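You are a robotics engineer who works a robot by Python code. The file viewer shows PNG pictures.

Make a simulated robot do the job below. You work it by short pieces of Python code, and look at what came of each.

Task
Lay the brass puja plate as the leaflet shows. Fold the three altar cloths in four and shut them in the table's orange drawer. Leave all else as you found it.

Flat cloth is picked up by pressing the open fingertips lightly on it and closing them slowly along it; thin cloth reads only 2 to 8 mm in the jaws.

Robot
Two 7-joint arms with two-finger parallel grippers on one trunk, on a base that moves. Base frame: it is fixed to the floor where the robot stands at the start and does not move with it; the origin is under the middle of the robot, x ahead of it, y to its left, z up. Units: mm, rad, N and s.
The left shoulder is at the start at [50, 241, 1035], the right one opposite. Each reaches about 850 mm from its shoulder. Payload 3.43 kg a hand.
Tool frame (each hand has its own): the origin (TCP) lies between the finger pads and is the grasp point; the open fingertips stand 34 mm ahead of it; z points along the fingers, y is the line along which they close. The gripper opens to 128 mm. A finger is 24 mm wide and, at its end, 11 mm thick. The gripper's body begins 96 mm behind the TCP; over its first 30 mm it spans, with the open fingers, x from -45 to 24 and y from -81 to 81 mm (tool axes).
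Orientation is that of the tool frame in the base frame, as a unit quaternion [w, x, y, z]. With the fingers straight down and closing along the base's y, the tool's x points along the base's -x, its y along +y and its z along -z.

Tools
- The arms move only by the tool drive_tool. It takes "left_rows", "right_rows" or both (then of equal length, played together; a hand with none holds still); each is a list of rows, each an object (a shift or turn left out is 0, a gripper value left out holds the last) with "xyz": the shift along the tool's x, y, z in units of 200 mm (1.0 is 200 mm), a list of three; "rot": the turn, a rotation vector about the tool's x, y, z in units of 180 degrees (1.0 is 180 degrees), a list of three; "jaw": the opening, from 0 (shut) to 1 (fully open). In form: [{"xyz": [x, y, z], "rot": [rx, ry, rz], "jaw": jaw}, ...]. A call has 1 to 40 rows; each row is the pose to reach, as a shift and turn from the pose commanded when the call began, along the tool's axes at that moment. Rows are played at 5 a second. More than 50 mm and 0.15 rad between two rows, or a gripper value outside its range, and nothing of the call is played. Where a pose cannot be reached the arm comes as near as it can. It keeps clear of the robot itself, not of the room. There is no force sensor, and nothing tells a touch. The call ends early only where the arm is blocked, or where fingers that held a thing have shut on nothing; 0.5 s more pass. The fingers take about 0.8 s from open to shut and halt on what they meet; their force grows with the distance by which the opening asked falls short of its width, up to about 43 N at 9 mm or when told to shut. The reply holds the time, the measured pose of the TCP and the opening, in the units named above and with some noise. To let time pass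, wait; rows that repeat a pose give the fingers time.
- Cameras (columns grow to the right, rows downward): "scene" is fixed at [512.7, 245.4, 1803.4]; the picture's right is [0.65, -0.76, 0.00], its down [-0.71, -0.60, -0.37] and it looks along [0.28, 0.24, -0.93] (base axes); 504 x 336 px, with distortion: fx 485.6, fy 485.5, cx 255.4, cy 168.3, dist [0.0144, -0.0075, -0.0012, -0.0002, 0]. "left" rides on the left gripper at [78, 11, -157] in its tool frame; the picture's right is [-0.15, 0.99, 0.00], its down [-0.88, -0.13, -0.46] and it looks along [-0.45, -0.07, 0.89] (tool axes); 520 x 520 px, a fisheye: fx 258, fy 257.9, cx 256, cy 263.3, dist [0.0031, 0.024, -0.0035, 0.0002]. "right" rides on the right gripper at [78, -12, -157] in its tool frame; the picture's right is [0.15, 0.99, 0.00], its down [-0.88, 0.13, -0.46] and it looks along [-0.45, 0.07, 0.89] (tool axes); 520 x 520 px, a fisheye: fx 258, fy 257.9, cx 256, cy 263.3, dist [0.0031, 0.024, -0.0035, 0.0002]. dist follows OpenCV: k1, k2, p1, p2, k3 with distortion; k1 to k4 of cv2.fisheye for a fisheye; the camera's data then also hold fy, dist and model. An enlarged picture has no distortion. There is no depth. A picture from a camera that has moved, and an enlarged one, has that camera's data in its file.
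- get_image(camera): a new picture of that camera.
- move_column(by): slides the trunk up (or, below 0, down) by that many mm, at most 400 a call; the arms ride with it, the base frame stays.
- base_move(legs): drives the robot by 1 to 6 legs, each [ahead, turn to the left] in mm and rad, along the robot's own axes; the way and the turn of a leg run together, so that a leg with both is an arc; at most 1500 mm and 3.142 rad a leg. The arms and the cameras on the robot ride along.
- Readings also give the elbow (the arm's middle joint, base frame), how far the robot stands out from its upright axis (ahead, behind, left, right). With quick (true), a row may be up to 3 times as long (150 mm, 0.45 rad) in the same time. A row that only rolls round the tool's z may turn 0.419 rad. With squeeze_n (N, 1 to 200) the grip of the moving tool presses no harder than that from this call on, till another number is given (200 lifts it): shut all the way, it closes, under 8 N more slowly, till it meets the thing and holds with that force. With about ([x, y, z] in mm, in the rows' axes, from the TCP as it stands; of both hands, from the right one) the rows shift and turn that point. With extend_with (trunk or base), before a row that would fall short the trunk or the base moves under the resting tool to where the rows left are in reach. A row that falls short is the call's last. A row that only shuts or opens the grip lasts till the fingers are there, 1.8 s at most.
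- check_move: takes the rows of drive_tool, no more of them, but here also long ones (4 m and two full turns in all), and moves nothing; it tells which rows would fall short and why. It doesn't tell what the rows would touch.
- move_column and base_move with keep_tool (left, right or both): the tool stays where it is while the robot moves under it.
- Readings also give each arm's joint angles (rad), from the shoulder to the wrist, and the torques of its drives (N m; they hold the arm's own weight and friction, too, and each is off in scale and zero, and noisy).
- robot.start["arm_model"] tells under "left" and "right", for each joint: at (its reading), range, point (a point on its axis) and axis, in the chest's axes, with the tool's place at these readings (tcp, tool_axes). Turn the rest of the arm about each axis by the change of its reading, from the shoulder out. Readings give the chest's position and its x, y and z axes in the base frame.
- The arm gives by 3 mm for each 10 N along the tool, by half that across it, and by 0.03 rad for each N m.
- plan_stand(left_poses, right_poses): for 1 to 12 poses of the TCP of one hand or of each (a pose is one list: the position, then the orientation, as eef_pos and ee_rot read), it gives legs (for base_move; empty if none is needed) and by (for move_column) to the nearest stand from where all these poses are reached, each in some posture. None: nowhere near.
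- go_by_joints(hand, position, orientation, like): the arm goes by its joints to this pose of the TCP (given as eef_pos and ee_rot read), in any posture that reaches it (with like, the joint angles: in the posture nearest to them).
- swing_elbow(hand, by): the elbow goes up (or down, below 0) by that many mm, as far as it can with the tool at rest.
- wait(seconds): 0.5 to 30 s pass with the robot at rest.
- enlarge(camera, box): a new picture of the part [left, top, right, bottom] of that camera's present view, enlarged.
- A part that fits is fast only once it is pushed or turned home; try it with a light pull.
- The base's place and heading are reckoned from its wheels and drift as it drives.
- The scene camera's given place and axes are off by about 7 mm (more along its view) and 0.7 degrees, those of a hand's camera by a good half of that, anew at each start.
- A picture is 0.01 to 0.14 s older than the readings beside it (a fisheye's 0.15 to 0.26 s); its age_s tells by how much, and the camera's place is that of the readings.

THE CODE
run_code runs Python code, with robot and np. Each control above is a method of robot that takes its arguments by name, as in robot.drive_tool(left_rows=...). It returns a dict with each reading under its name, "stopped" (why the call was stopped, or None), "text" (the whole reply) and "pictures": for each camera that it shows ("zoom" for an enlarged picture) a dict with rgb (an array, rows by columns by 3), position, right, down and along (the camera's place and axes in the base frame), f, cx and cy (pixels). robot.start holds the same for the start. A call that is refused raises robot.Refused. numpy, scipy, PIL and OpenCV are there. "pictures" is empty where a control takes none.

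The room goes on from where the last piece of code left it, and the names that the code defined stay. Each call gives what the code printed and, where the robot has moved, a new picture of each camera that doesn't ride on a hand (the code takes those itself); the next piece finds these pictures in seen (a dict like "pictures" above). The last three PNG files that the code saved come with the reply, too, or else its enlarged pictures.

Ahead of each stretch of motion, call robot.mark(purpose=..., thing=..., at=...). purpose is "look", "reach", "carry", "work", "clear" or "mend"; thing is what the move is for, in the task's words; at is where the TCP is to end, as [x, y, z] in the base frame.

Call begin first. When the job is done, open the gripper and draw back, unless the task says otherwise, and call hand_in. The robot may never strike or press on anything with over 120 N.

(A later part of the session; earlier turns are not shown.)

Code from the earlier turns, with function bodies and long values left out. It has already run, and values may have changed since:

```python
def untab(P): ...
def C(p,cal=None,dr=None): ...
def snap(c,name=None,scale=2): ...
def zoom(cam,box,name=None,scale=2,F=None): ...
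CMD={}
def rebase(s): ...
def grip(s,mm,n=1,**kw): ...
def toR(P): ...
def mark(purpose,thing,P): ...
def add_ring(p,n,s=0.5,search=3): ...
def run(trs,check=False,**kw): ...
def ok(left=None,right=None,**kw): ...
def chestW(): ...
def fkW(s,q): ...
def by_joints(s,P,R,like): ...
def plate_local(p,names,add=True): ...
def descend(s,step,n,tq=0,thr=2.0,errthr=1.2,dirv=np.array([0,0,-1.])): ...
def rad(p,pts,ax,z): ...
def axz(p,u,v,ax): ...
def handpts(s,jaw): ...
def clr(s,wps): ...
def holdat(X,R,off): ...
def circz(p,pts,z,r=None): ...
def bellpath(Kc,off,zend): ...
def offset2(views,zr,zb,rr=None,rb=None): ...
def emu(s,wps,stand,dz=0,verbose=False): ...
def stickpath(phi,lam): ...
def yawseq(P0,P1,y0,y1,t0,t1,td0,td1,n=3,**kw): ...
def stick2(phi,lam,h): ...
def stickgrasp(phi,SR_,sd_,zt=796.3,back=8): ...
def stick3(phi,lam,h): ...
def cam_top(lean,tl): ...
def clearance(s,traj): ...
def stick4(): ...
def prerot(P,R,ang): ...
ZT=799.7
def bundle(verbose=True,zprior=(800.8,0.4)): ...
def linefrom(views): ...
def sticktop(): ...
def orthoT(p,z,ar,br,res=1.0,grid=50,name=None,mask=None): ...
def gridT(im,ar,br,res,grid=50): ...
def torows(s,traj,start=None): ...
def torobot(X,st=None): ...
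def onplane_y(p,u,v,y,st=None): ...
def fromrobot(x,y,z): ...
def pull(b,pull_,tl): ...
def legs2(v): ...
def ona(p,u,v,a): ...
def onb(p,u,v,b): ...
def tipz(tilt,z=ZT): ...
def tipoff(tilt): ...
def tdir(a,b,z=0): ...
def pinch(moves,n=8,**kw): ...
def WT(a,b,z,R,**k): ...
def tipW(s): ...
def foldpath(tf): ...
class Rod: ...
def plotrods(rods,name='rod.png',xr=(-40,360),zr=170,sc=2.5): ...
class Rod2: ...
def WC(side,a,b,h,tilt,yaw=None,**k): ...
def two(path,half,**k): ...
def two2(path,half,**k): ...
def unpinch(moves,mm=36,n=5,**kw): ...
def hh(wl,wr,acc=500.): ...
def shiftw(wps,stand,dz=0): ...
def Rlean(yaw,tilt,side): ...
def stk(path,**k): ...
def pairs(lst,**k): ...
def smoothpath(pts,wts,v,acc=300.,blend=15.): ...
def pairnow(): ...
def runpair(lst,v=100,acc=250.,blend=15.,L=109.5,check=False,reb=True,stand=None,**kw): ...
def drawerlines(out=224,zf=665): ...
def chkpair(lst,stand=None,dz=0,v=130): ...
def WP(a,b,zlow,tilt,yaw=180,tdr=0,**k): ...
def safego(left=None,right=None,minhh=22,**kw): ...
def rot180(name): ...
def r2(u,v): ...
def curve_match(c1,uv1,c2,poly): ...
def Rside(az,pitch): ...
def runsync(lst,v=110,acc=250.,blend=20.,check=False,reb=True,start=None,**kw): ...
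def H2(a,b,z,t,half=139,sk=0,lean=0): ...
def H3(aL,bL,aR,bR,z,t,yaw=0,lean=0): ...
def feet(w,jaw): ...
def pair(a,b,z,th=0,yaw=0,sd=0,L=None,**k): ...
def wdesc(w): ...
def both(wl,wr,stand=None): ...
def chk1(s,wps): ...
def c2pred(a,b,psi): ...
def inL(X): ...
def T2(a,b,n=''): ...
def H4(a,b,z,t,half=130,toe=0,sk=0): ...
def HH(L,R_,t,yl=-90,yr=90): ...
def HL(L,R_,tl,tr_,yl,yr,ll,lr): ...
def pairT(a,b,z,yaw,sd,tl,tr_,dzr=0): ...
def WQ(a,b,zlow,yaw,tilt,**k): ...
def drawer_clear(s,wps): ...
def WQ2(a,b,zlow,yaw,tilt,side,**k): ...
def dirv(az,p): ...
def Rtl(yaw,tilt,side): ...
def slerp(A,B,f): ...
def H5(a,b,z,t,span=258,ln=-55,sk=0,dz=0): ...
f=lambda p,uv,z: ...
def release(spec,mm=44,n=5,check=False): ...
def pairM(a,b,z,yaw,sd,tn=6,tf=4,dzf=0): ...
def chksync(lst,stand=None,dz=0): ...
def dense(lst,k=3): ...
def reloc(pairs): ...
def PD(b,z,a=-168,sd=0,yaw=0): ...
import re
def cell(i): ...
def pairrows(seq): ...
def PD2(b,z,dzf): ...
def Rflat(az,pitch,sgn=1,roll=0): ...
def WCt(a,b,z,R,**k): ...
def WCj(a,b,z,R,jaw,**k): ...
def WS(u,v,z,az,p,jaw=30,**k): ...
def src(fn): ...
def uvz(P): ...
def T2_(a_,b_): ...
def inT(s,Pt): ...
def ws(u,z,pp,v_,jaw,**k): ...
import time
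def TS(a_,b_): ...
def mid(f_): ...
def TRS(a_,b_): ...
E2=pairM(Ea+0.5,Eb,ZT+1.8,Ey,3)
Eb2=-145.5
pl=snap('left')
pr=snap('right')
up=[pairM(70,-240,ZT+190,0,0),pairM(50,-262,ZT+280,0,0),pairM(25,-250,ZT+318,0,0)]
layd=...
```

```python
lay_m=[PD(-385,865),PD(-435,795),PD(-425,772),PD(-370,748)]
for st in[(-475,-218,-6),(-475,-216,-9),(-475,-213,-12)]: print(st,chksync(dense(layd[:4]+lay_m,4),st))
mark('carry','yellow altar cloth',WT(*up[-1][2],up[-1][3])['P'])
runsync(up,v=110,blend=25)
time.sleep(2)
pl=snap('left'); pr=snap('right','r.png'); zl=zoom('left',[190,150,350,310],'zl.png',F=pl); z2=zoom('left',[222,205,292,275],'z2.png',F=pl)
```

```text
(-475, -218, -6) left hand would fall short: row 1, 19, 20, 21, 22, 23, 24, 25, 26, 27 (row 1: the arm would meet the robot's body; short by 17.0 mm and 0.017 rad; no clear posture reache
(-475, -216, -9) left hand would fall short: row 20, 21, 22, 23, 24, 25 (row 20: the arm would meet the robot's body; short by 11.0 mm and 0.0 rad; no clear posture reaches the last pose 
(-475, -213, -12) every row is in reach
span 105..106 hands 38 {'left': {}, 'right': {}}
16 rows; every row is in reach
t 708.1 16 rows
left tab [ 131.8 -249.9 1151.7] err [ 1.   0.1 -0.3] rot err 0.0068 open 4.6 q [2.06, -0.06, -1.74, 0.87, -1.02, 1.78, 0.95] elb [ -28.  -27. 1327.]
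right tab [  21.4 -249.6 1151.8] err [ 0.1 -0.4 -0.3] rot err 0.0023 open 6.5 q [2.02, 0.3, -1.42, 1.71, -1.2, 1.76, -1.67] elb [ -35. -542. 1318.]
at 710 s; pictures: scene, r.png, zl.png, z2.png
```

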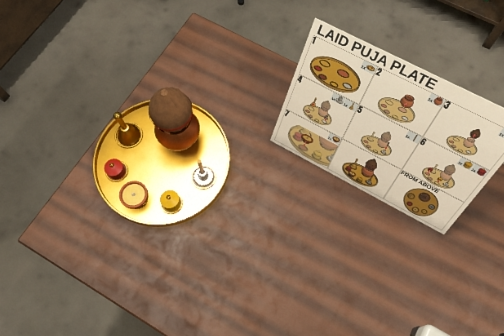

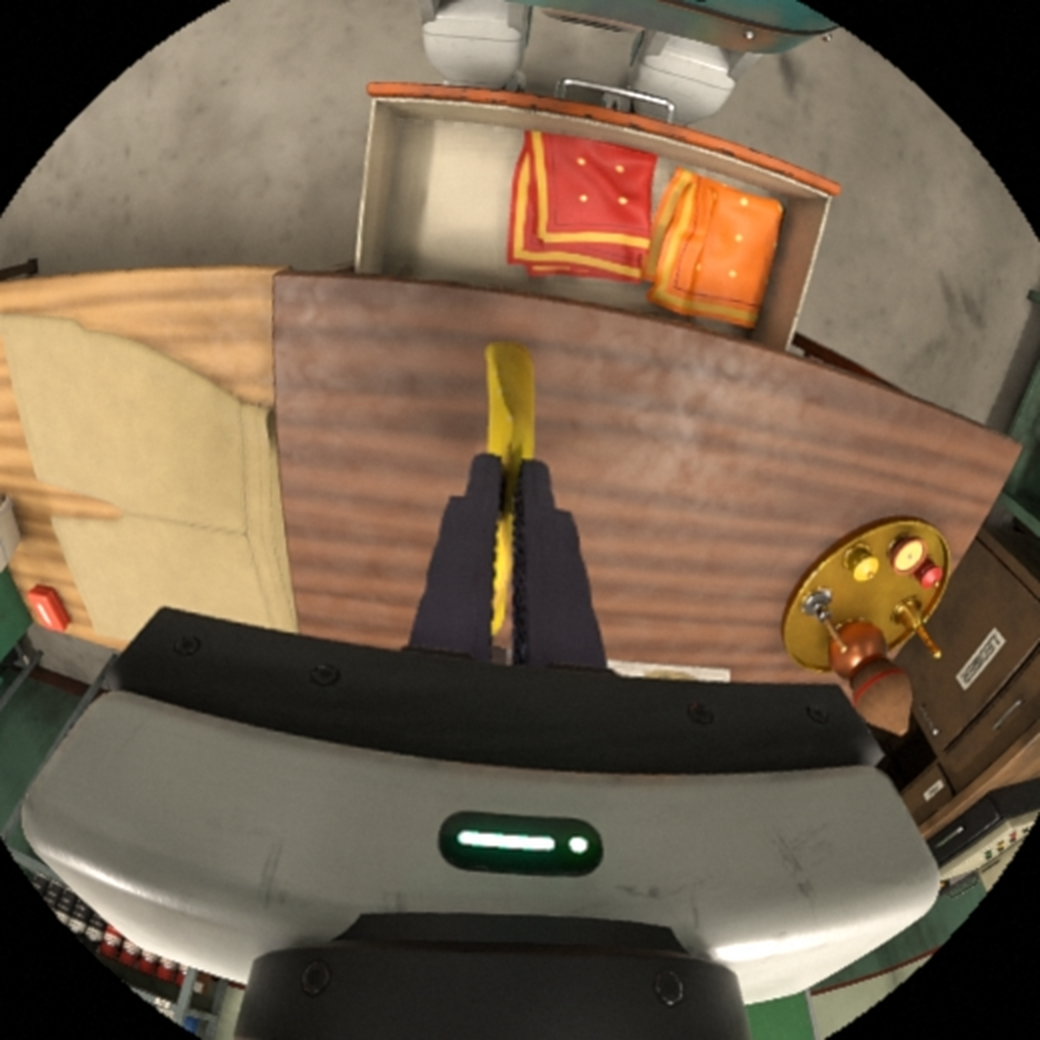

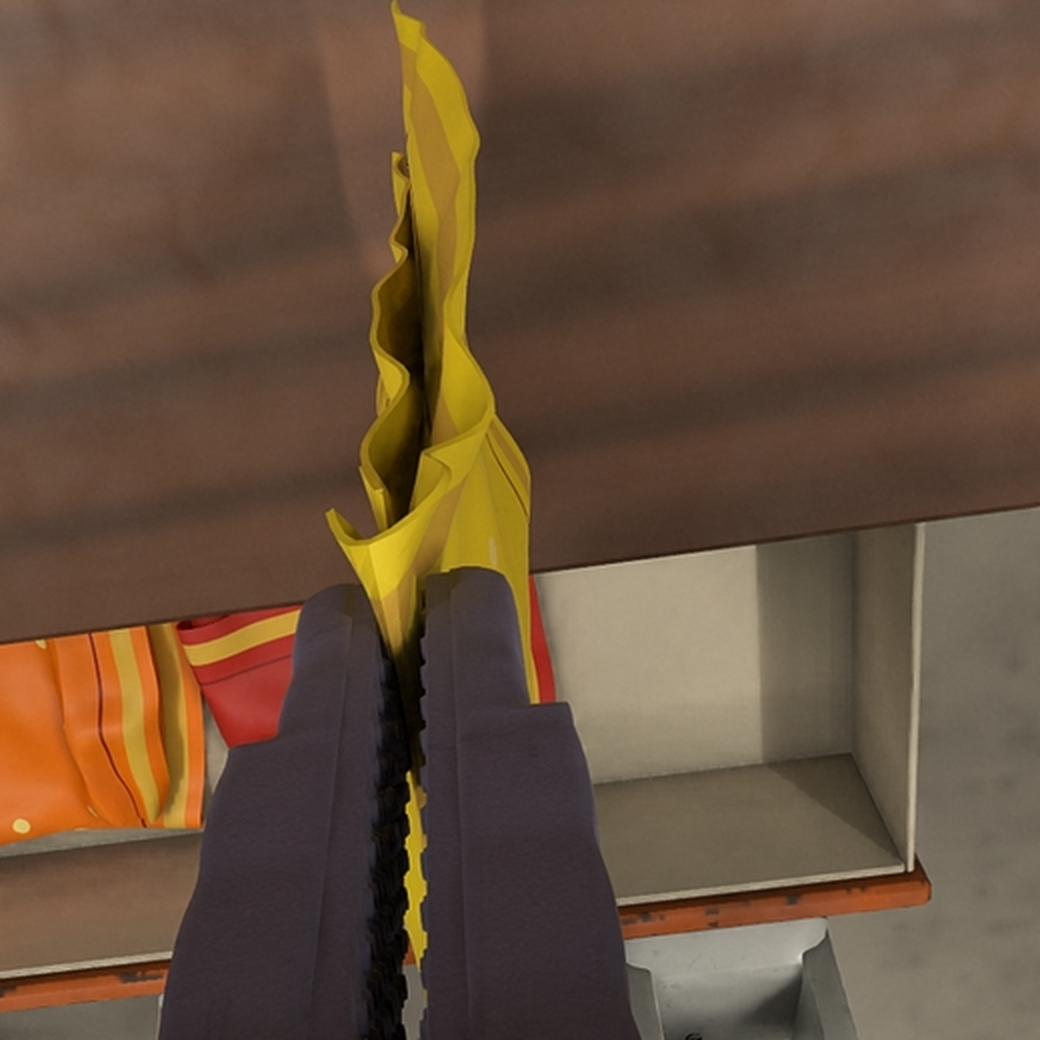

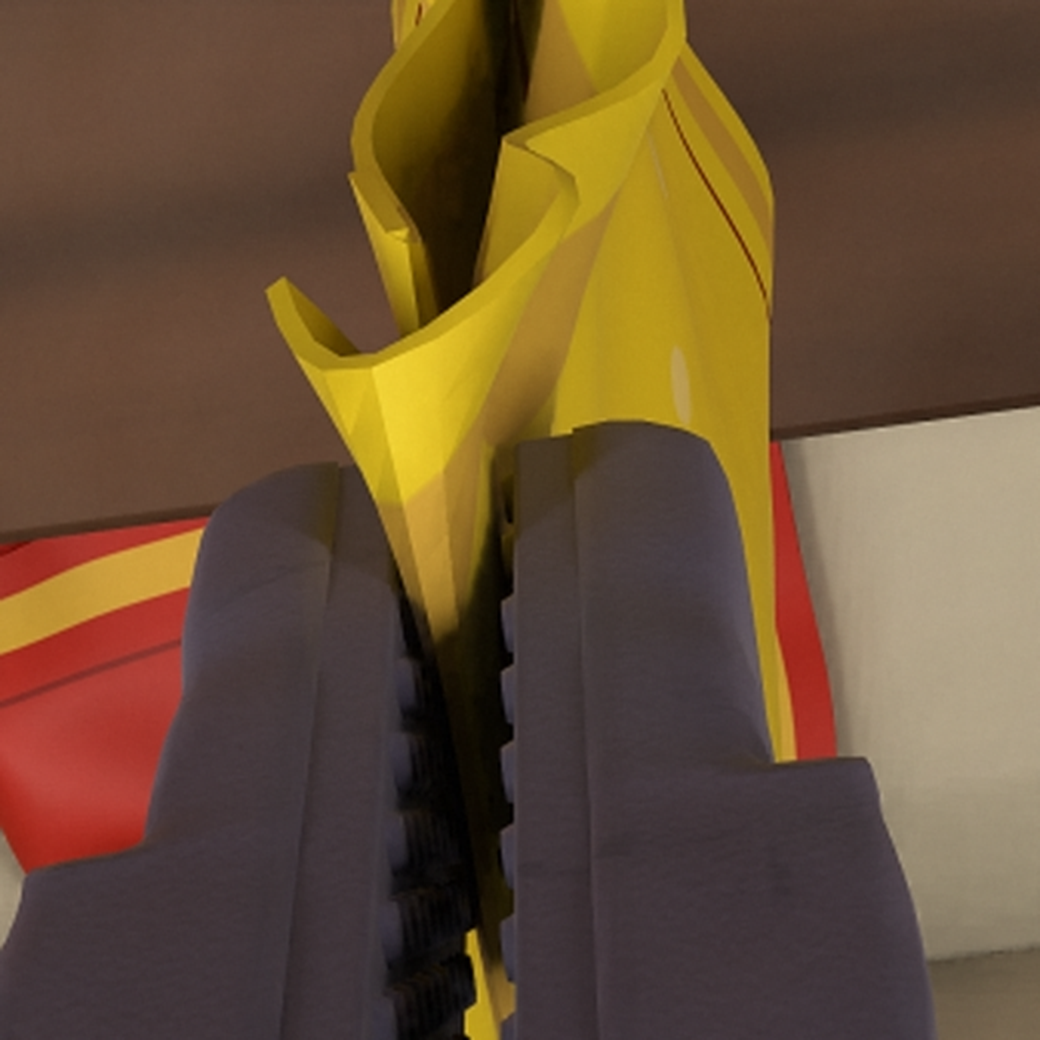

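```python
z2=zoom('left',[225,135,285,195],'z2.png',F=pl); zr=zoom('right',[215,160,295,240],'zr.png',F=pr); zl=zoom('left',[200,135,320,255],'zl.png',F=pl)
print(untab(C(pl)['position']),untab(C(pr)['position']))
```

```text
[ 224.86977422 -263.1723545  1302.20037697] [ -73.97708068 -258.46878107 1301.43942417]
at 710 s; pictures: z2.png, zr.png, zl.png
```

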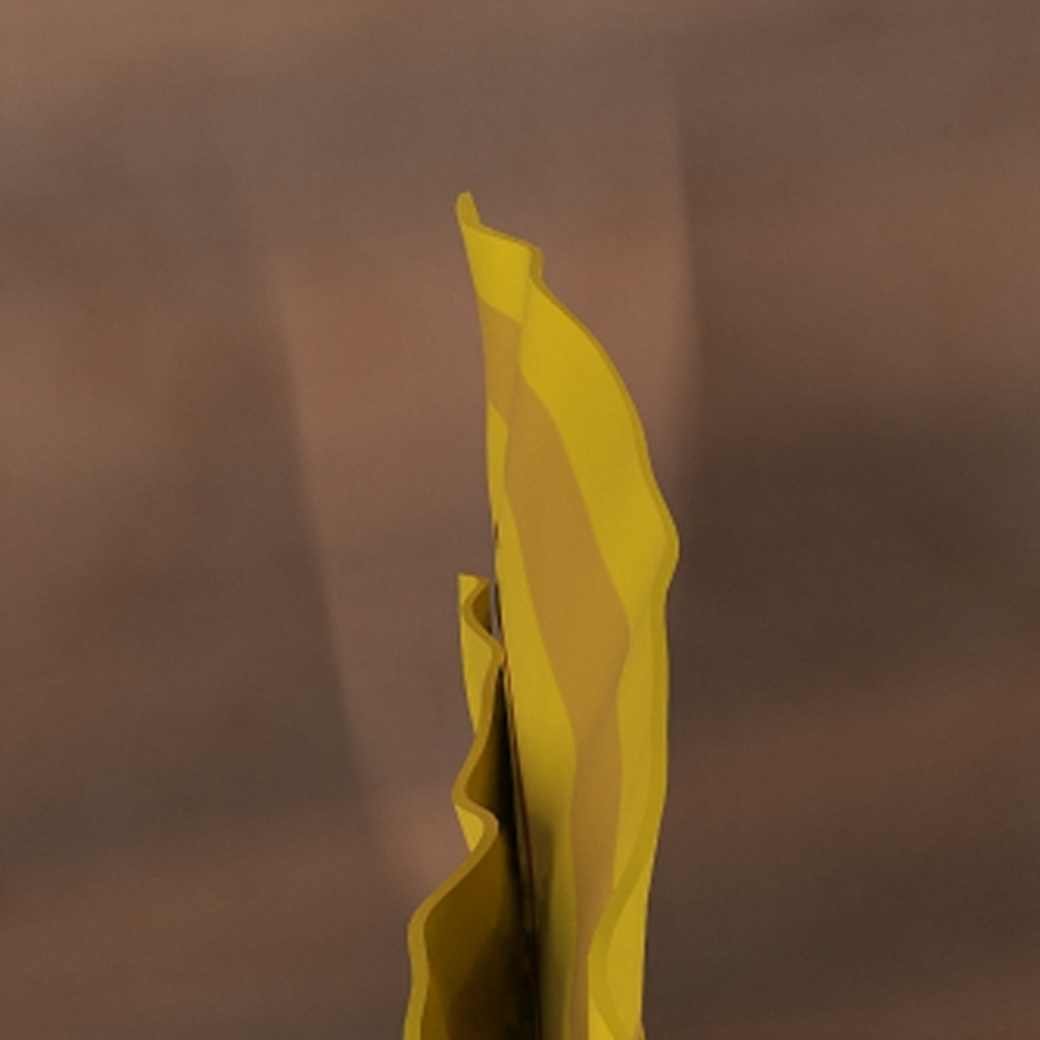

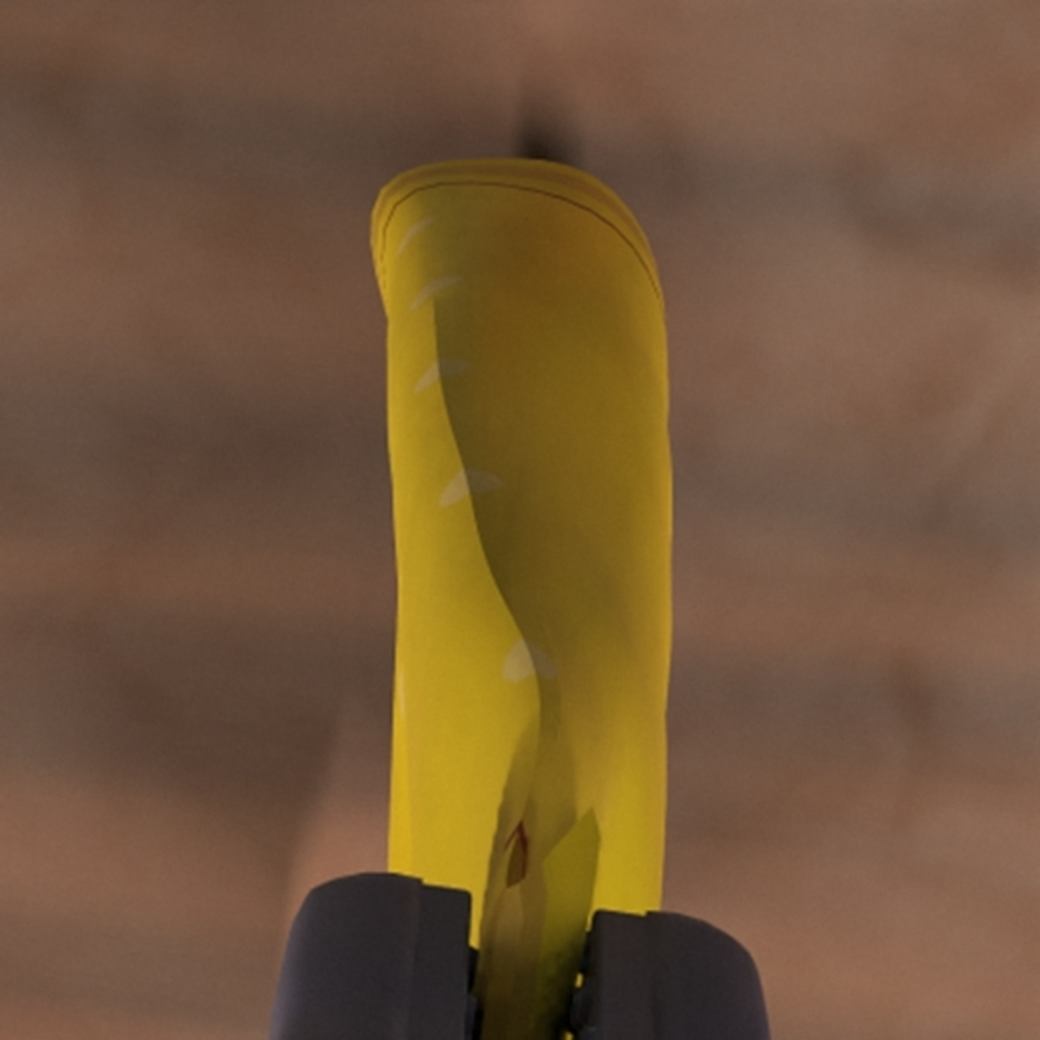

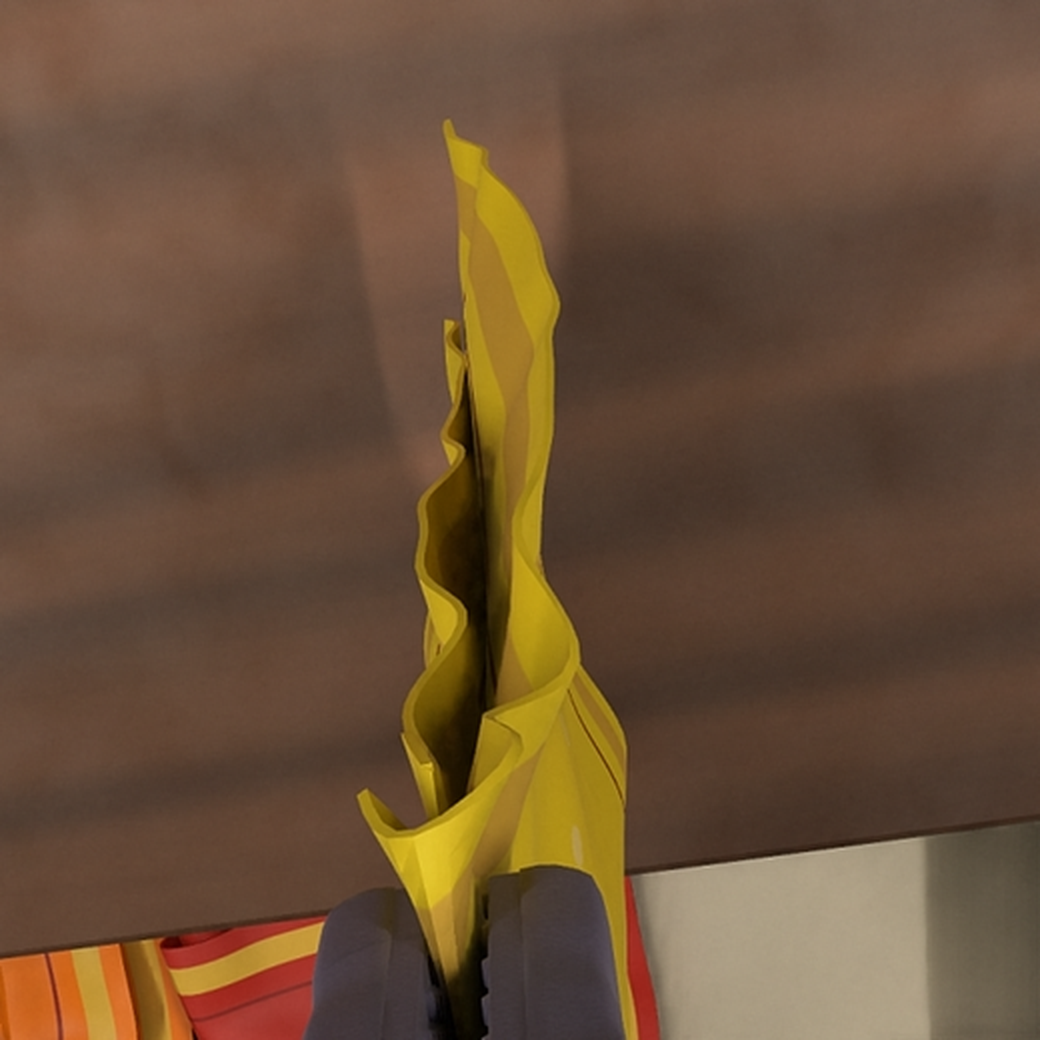

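```python
print('top layer corner',f(z2,(466,192),830),f(z2,(466,192),845))
print('bottom layer corner',f(z2,(460,575),815),f(z2,(460,575),830))
print('tube lower end',f(zr,(500,158),822),f(zr,(372,230),822),f(zr,(660,290),822))
print('top ends',f(zl,(362,792),1118),f(zl,(402,733),1112))
```

```text
top layer corner [ 186.2 -253.   830. ] [ 187.5 -253.3  845. ]
bottom layer corner [ 144.  -245.4  815. ] [ 146.5 -246.   830. ]
tube lower end [  34.3 -257.8  822. ] [  47.5 -275.5  822. ] [  49.7 -231.1  822. ]
top ends [ 152.1 -241.5 1118. ] [ 155.3 -245.9 1112. ]
at 710 s; pictures: none, as the robot has not moved
```

```python
zd=zoom('right',[245,55,400,175],'zd.png',F=pr)
zd2=zoom('right',[248,95,308,155],'zd2.png',F=pr)
orthoT(zd,668,(-200,10),(-310,70),0.4,50,'o.png');
```

```text
at 710 s; pictures: zd.png, zd2.png, o.png
```

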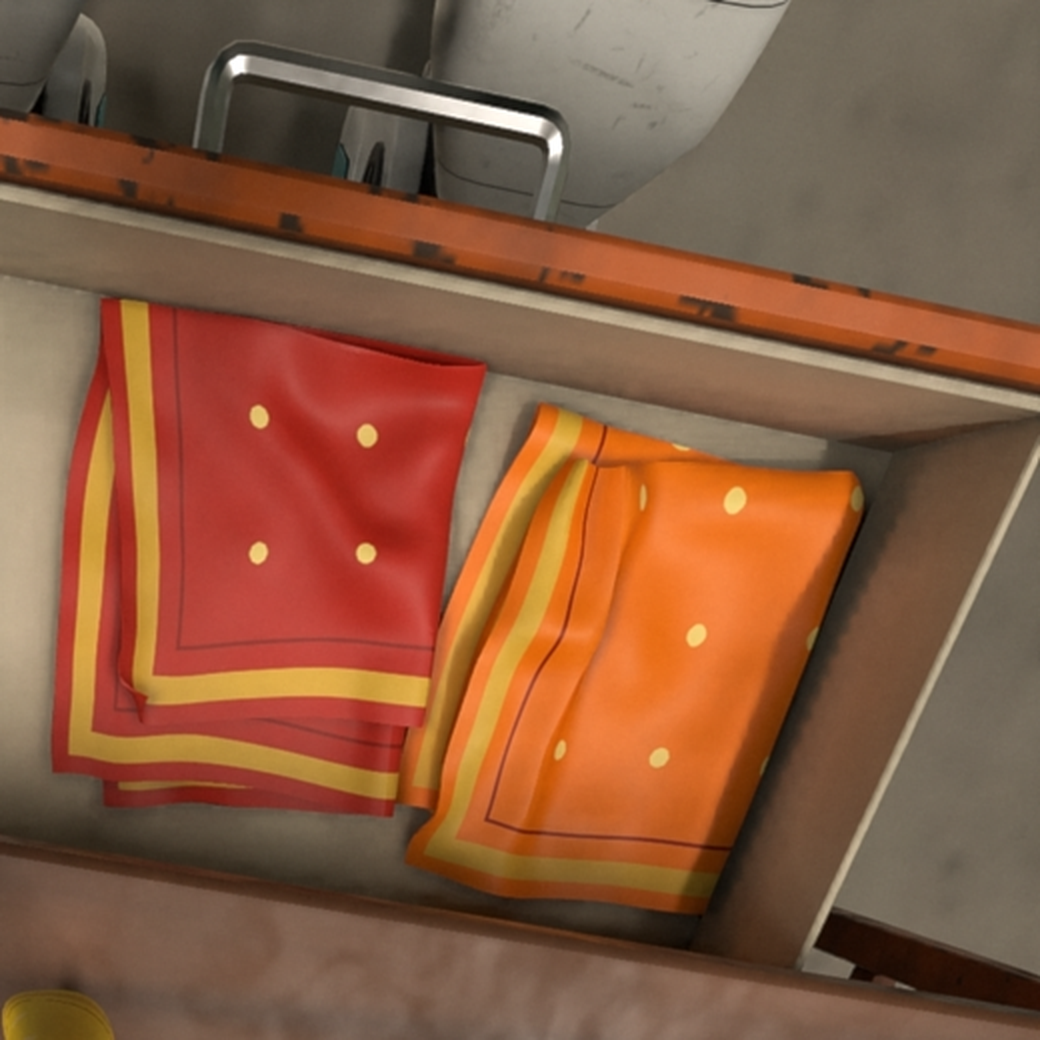

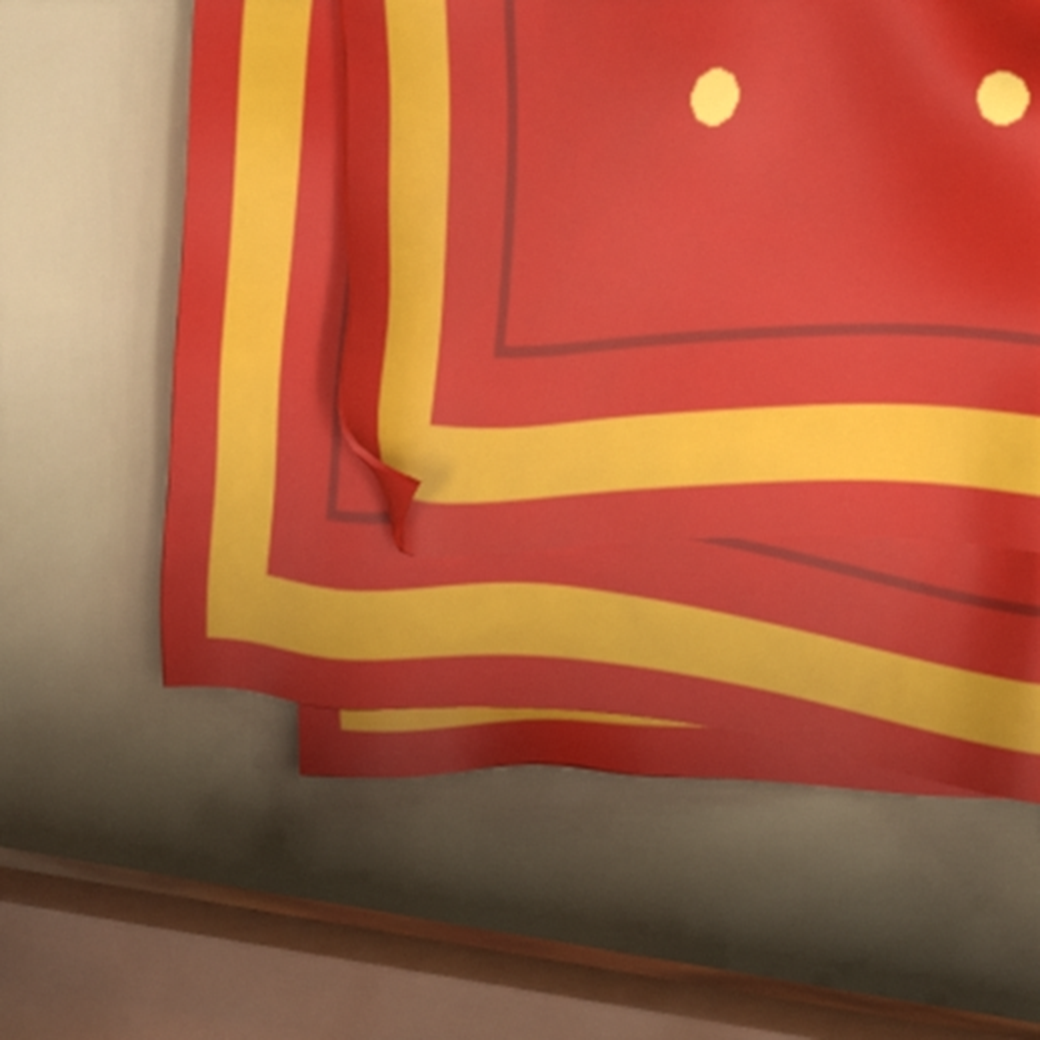

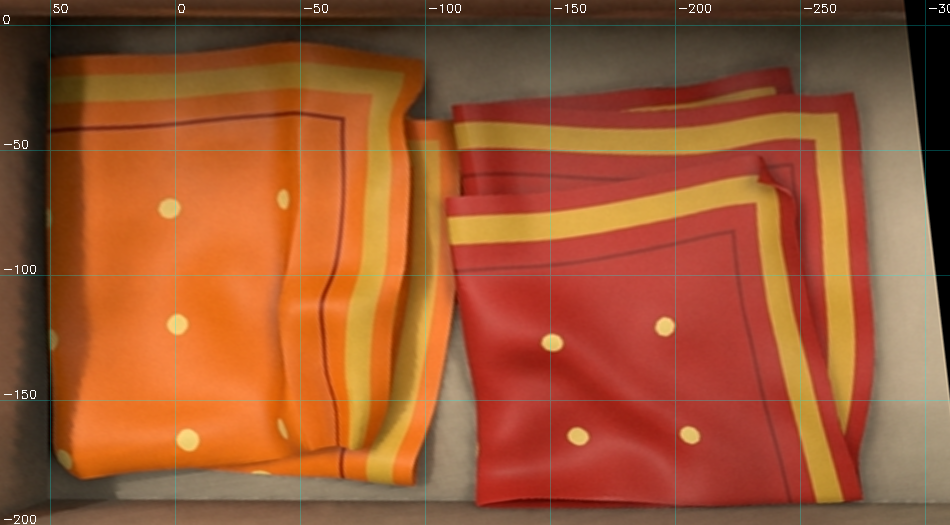

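```python
dn=[pairM(60,-400,ZT+318,0,0),pairM(70,-468,ZT+312,0,0),pairM(72,-440,ZT+275,0,0),pairM(72,-385,ZT+245,0,0),pairM(74,-290,ZT+140,0,0),pairM(75,-180,ZT+8,0,0)]
print(chksync(dense([pairM(25,-250,ZT+318,0,0)]+dn,4)))
dn2=[pairM(60,-370,ZT+318,0,0),pairM(72,-350,ZT+280,0,0),pairM(72,-290,ZT+245,0,0),pairM(74,-200,ZT+140,0,0),pairM(75,-100,ZT+8,0,0)]
print(chksync(dense([pairM(25,-250,ZT+318,0,0)]+dn2,4)))
```

```text
left hand would fall short: row 3, 4, 5, 6, 7, 8, 9, 10, 11, 12, 13, 14, 15, 16, 17, 18, 19, 20 (row 3: the arm would meet the robot's body; short by 36.0 mm and 0.0 rad;
left hand would fall short: row 3, 4, 5, 6, 7, 8, 9, 10, 11, 12, 13 (row 3: the arm would meet the robot's body; short by 23.0 mm and 0.0 rad; another posture of the arm
at 710 s; pictures: scene
```

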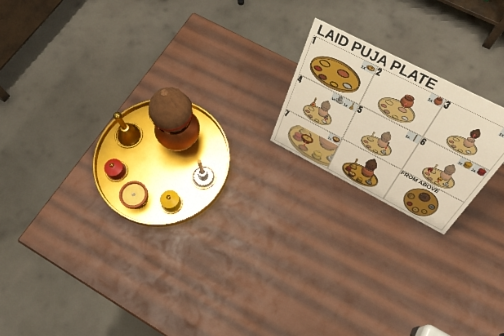

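```python
for sd_ in(24,30):
    dn=[pairM(55,-370,ZT+322,0,sd_*0.7),pairM(72,-442,ZT+316,0,sd_),pairM(72,-432,ZT+288,0,sd_),pairM(72,-398,ZT+262,0,sd_*0.85),pairM(72,-345,ZT+235,0,sd_*0.6),pairM(74,-245,ZT+130,0,5),pairM(75,-128,ZT+8,0,0)]
    print(sd_,chksync(dense([pairM(25,-250,ZT+318,0,0)]+dn,4)))
```

```text
24 left hand would fall short: row 5, 6, 7, 8, 9, 10, 11, 12, 13, 14, 15, 16, 17, 18, 19 (row 5: the arm would meet the robot's body; short by 31.0 mm and 0.087 rad; another
30 left hand would fall short: row 6, 7, 8, 9, 10, 11, 12, 13, 14, 15, 16 (row 6: the arm would meet the robot's body; short by 12.0 mm and 0.035 rad; another posture of the
at 710 s; pictures: scene
```

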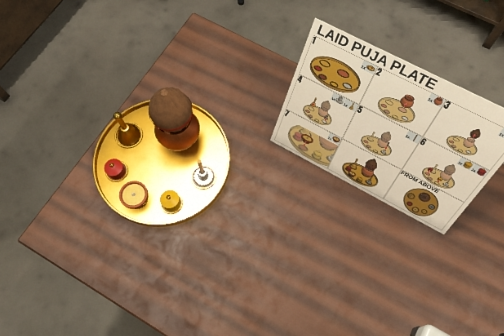

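```python
def okp(lst):
    t=chksync(dense([pairM(25,-250,ZT+318,0,0)]+lst,3)); return 'ok' if 'short' not in t else t[:5]+re.search(r'\(row \d+: ([^;]*; short by [\d.]+)',t).group(1)[-32:]
for a_ in(25,50,72):
    for sd_ in(20,35,45):
        print(a_,sd_,[(b_,okp([pairM(a_,b_,ZT+312,0,sd_)])) for b_ in(-400,-440)])
for a_ in(50,72):
    print([(b_,sd_,okp([pairM(a_,-200,ZT+100,0,0),pairM(a_,b_,ZT+8,0,sd_)])) for b_,sd_ in((-100,0),(-80,0),(-60,-10),(-40,-20))])
```

```text
25 20 [(-400, 'ok'), (-440, "left  the robot's body; short by 20.0")]
25 35 [(-400, 'ok'), (-440, 'ok')]
25 45 [(-400, 'ok'), (-440, 'ok')]
50 20 [(-400, "left  the robot's body; short by 44.0"), (-440, "left  the robot's body; short by 40.0")]
50 35 [(-400, 'ok'), (-440, 'ok')]
50 45 [(-400, 'ok'), (-440, 'ok')]
72 20 [(-400, "left  the robot's body; short by 21.0"), (-440, "left  the robot's body; short by 55.0")]
72 35 [(-400, 'ok'), (-440, "left  the robot's body; short by 29.0")]
72 45 [(-400, 'ok'), (-440, 'ok')]
[(-100, 0, 'ok'), (-80, 0, 'ok'), (-60, -10, 'ok'), (-40, -20, 'ok')]
[(-100, 0, 'ok'), (-80, 0, 'ok'), (-60, -10, 'ok'), (-40, -20, 'ok')]
at 710 s; pictures: scene
```

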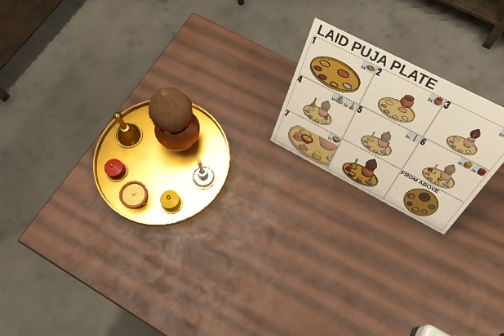

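```python
dn=[pairM(42,-350,ZT+325,0,28),pairM(50,-402,ZT+320,0,36),pairM(52,-394,ZT+292,0,36),pairM(53,-360,ZT+264,0,31),pairM(54,-305,ZT+238,0,20),pairM(55,-205,ZT+135,0,5),pairM(56,-120,ZT+42,0,0),pairM(56,-92,ZT+9,0,0)]
print(okp(dn))
mark('mend','yellow altar cloth',WT(*dn[-1][2],dn[-1][3])['P'])
runsync(dn[:5],v=110,blend=12)
pl=snap('left'); pr=snap('right'); zl=zoom('left',[170,110,370,310],'zl.png',F=pl); zr=zoom('right',[150,130,350,330],'zr.png',F=pr)
```

```text
ok
span 105..106 hands 37 {'left': {}, 'right': {}}
20 rows; every row is in reach
t 714.1 20 rows
left tab [ 162.1 -293.2 1069.1] err [-0.2 -0.3  0.3] rot err 0.009 open 4.3 q [1.84, 0.08, -1.68, 1.01, -1.03, 1.4, 0.91] elb [-1.000e+00  1.500e+01  1.264e+03]
right tab [  50.1 -293.4 1069.8] err [ 0.3 -0.  -0.3] rot err 0.0043 open 6.0 q [2.27, 0.11, -2.01, 1.68, -1.08, 1.54, -1.84] elb [ -63. -487. 1377.]
at 714 s; pictures: scene, zl.png, zr.png
```

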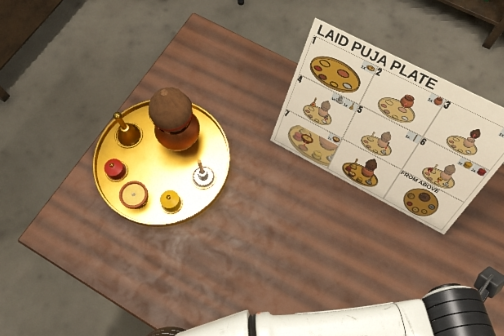

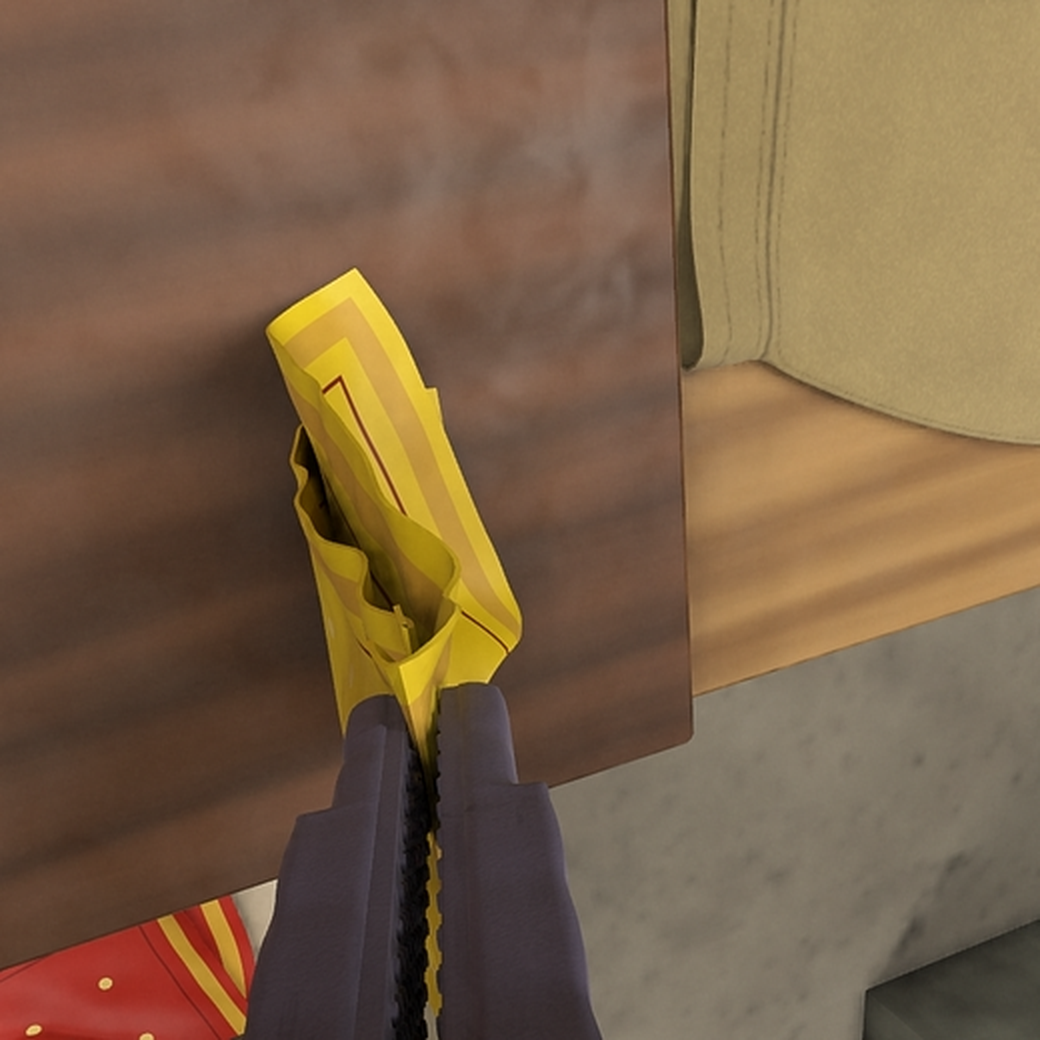

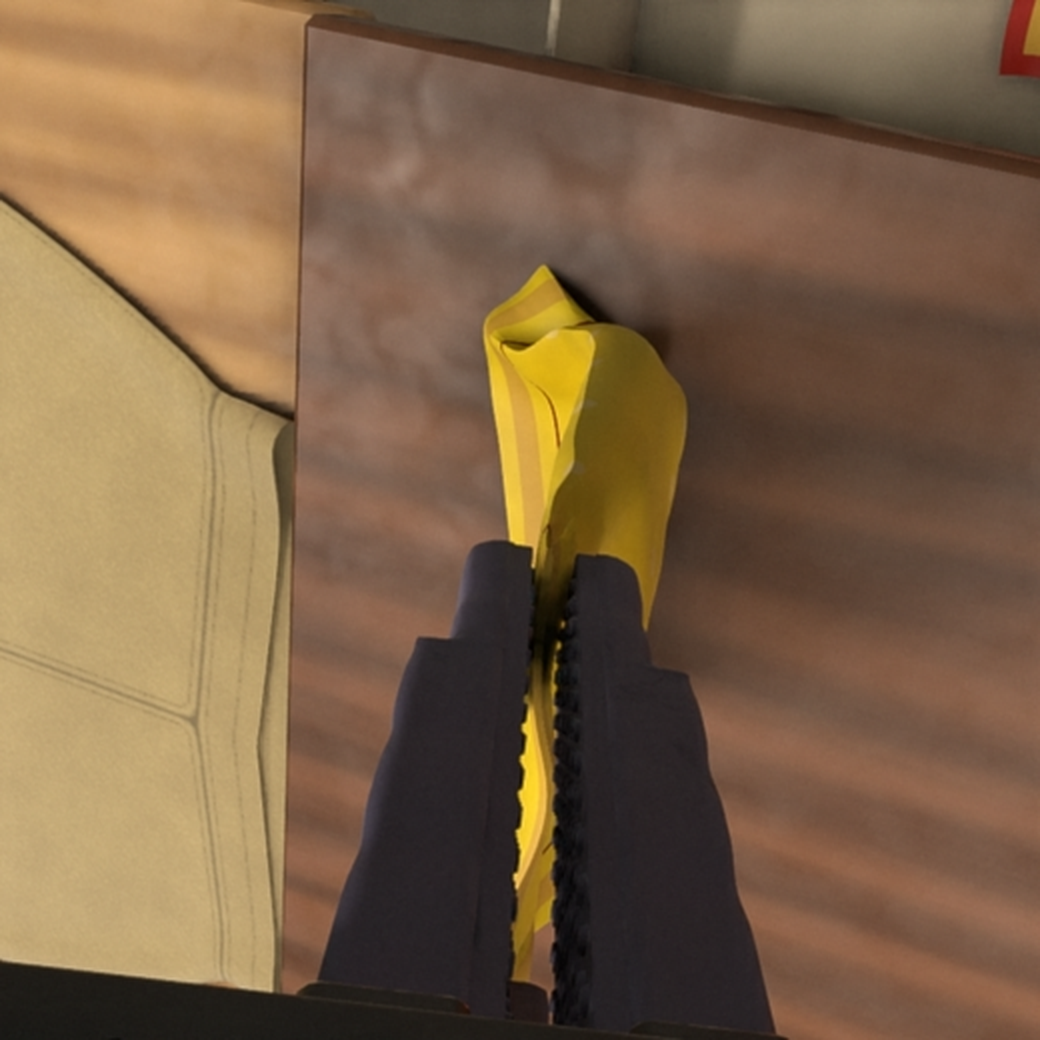

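```python
print('L1',f(zl,(356,268),802),'L2',f(zl,(438,388),801),'tube',f(zl,(520,635),808))
L1=f(zl,(356,268),802); bend=-392+288-8
print(L1)
```

```text
L1 [ 220.6 -374.5  802. ] L2 [ 175.5 -398.1  801. ] tube [  73.1 -415.6  808. ]
[ 220.6 -374.5  802. ]
at 714 s; pictures: none, as the robot has not moved
```

```python
dn2=[pairM(55,-210,ZT+135,0,5),pairM(56,-130,ZT+42,0,0),pairM(56,-102,ZT+10,0,0)]
runsync(dn2,v=110,blend=15)
pl=snap('left'); pr=snap('right'); zl=zoom('left',[150,110,450,410],'zl.png',F=pl); zr=zoom('right',[60,130,330,400],'zr.png',F=pr); z2=zoom('left',[212,190,302,280],'z2.png',F=pl)
```

```text
span 106..106 hands 39 {'left': {'table': 9.0}, 'right': {'table': 8.7}}
18 rows; every row is in reach
t 718.0 18 rows
left tab [ 162.4 -102.6  845.1] err [ 1.4  0.8 -1.7] rot err 0.0097 open 4.6 q [1.63, 0.33, -2.03, 1.25, -1.31, 1.22, 0.86] elb [-1.000e+00  9.300e+01  1.193e+03]
right tab [  51.5 -101.9  843.7] err [ 0.9  0.  -0.2] rot err 0.006 open 6.2 q [1.66, -0.26, -2.04, 1.29, -1.44, 1.12, -1.63] elb [ -10. -376. 1202.]
at 718 s; pictures: scene, zl.png, zr.png, z2.png
```

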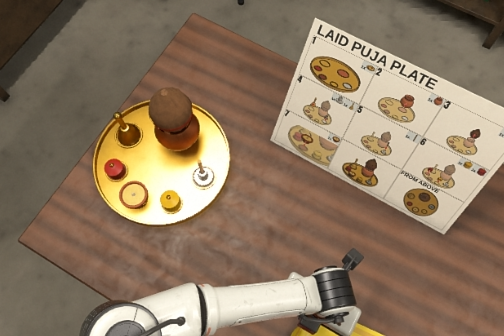

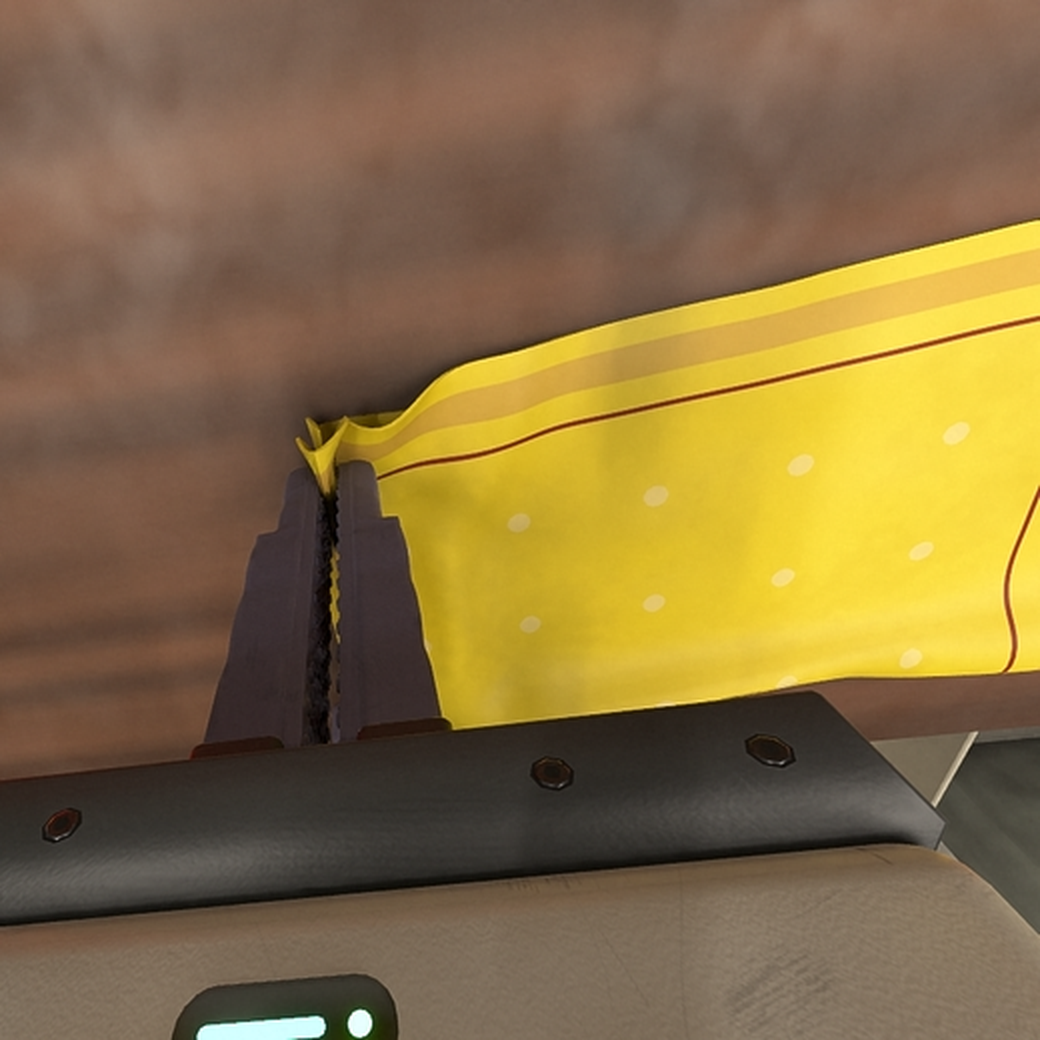

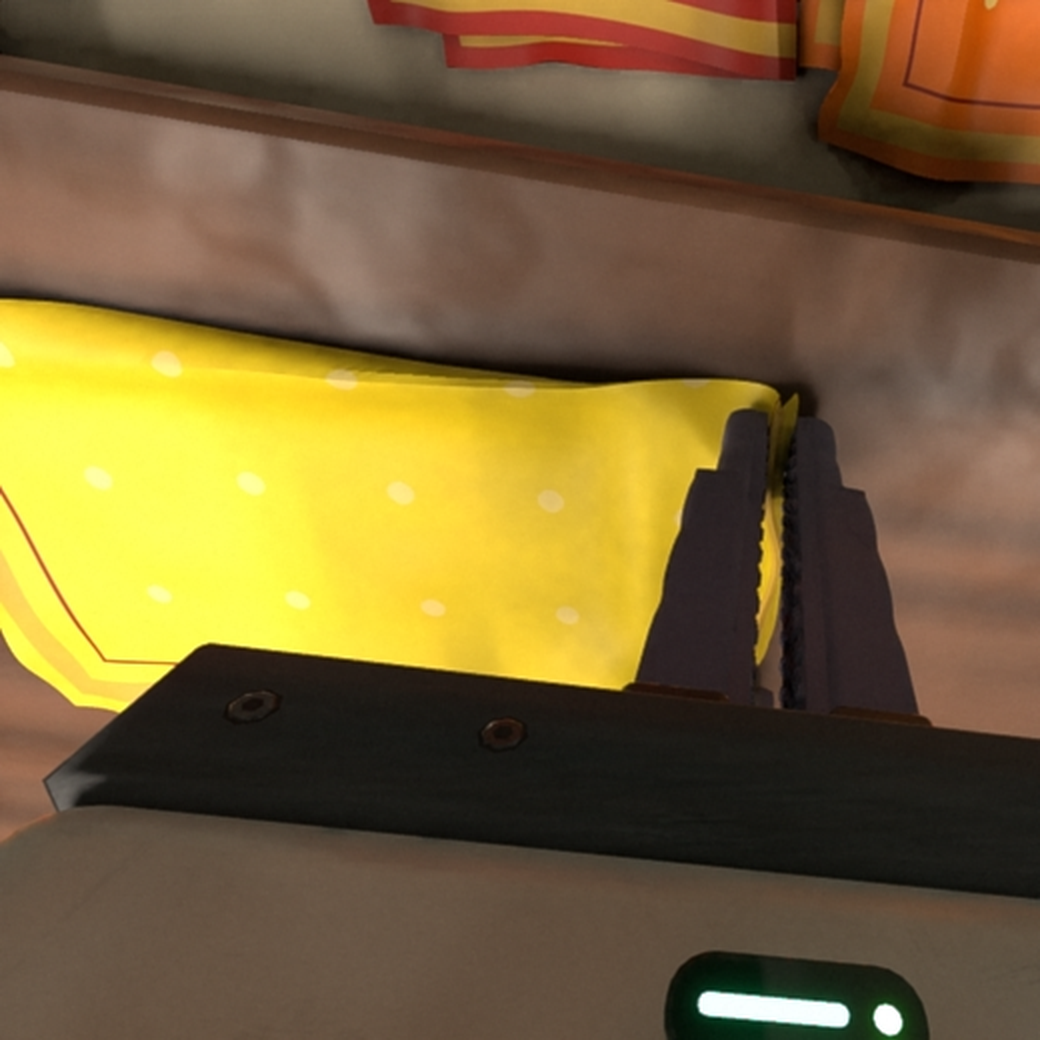

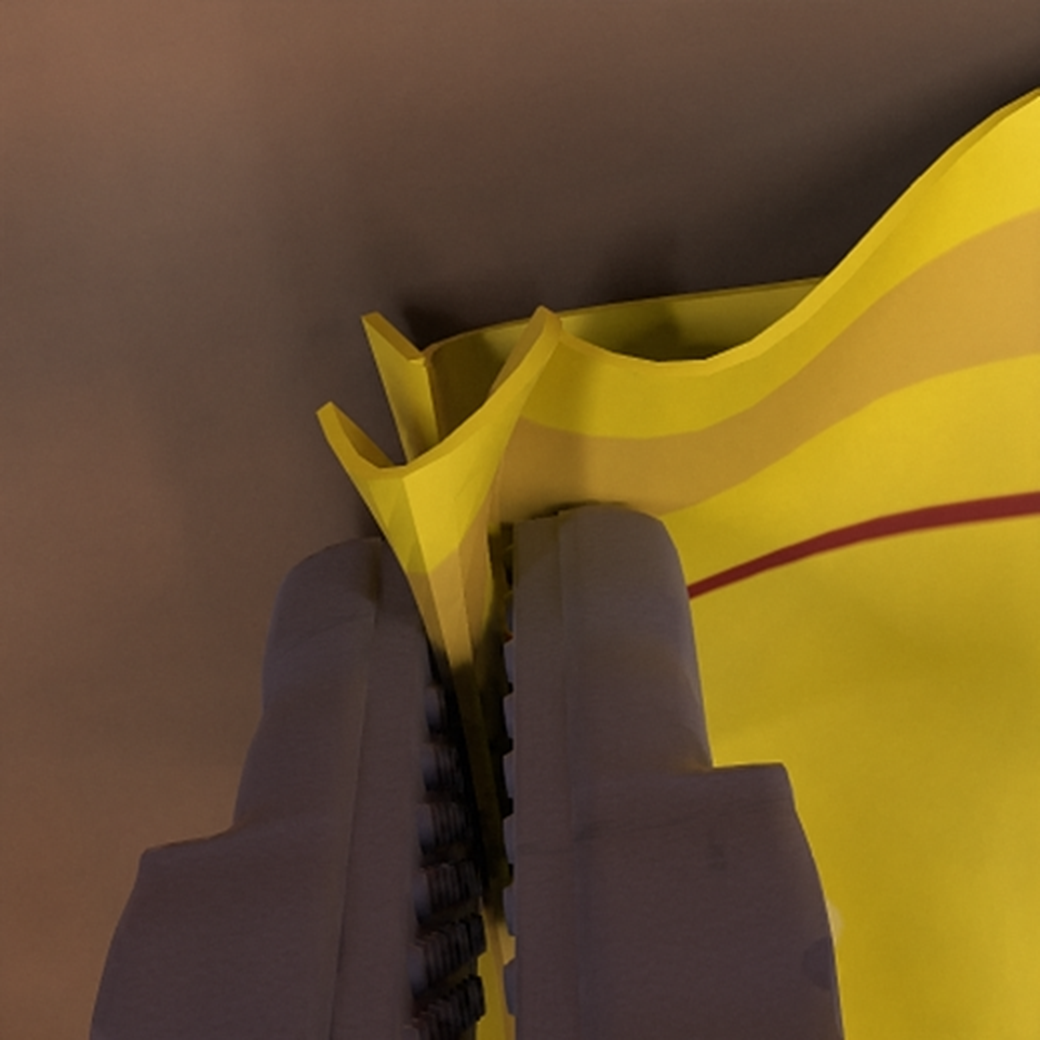

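```python
rebase('left'); rebase('right')
d=tdir(0,18,0)
mark('mend','yellow altar cloth',CMD['right'][0]+d)
unpinch({'left':d,'right':d},mm=42,n=5)
pl=snap('left'); pr=snap('right'); zl=zoom('left',[170,140,350,320],'zl.png',F=pl); zr=zoom('right',[170,160,350,340],'zr.png',F=pr); z2=zoom('left',[380,150,520,290],'z2.png',F=pl)
```

```text
t 720.0 6 rows
left tab [162.5 -83.7 844.4] err [ 0.1 -0.9  0.7] rot err 0.0028 open 41.5 q [1.63, 0.37, -2.04, 1.27, -1.32, 1.22, 0.84] elb [  -5.  107. 1194.]
right tab [ 51.5 -83.8 843.6] err [ 0.1 -0.   0.1] rot err 0.0 open 42.5 q [1.64, -0.31, -2.03, 1.21, -1.43, 1.14, -1.66] elb [ -15. -359. 1196.]
at 720 s; pictures: scene, zl.png, zr.png, z2.png
```

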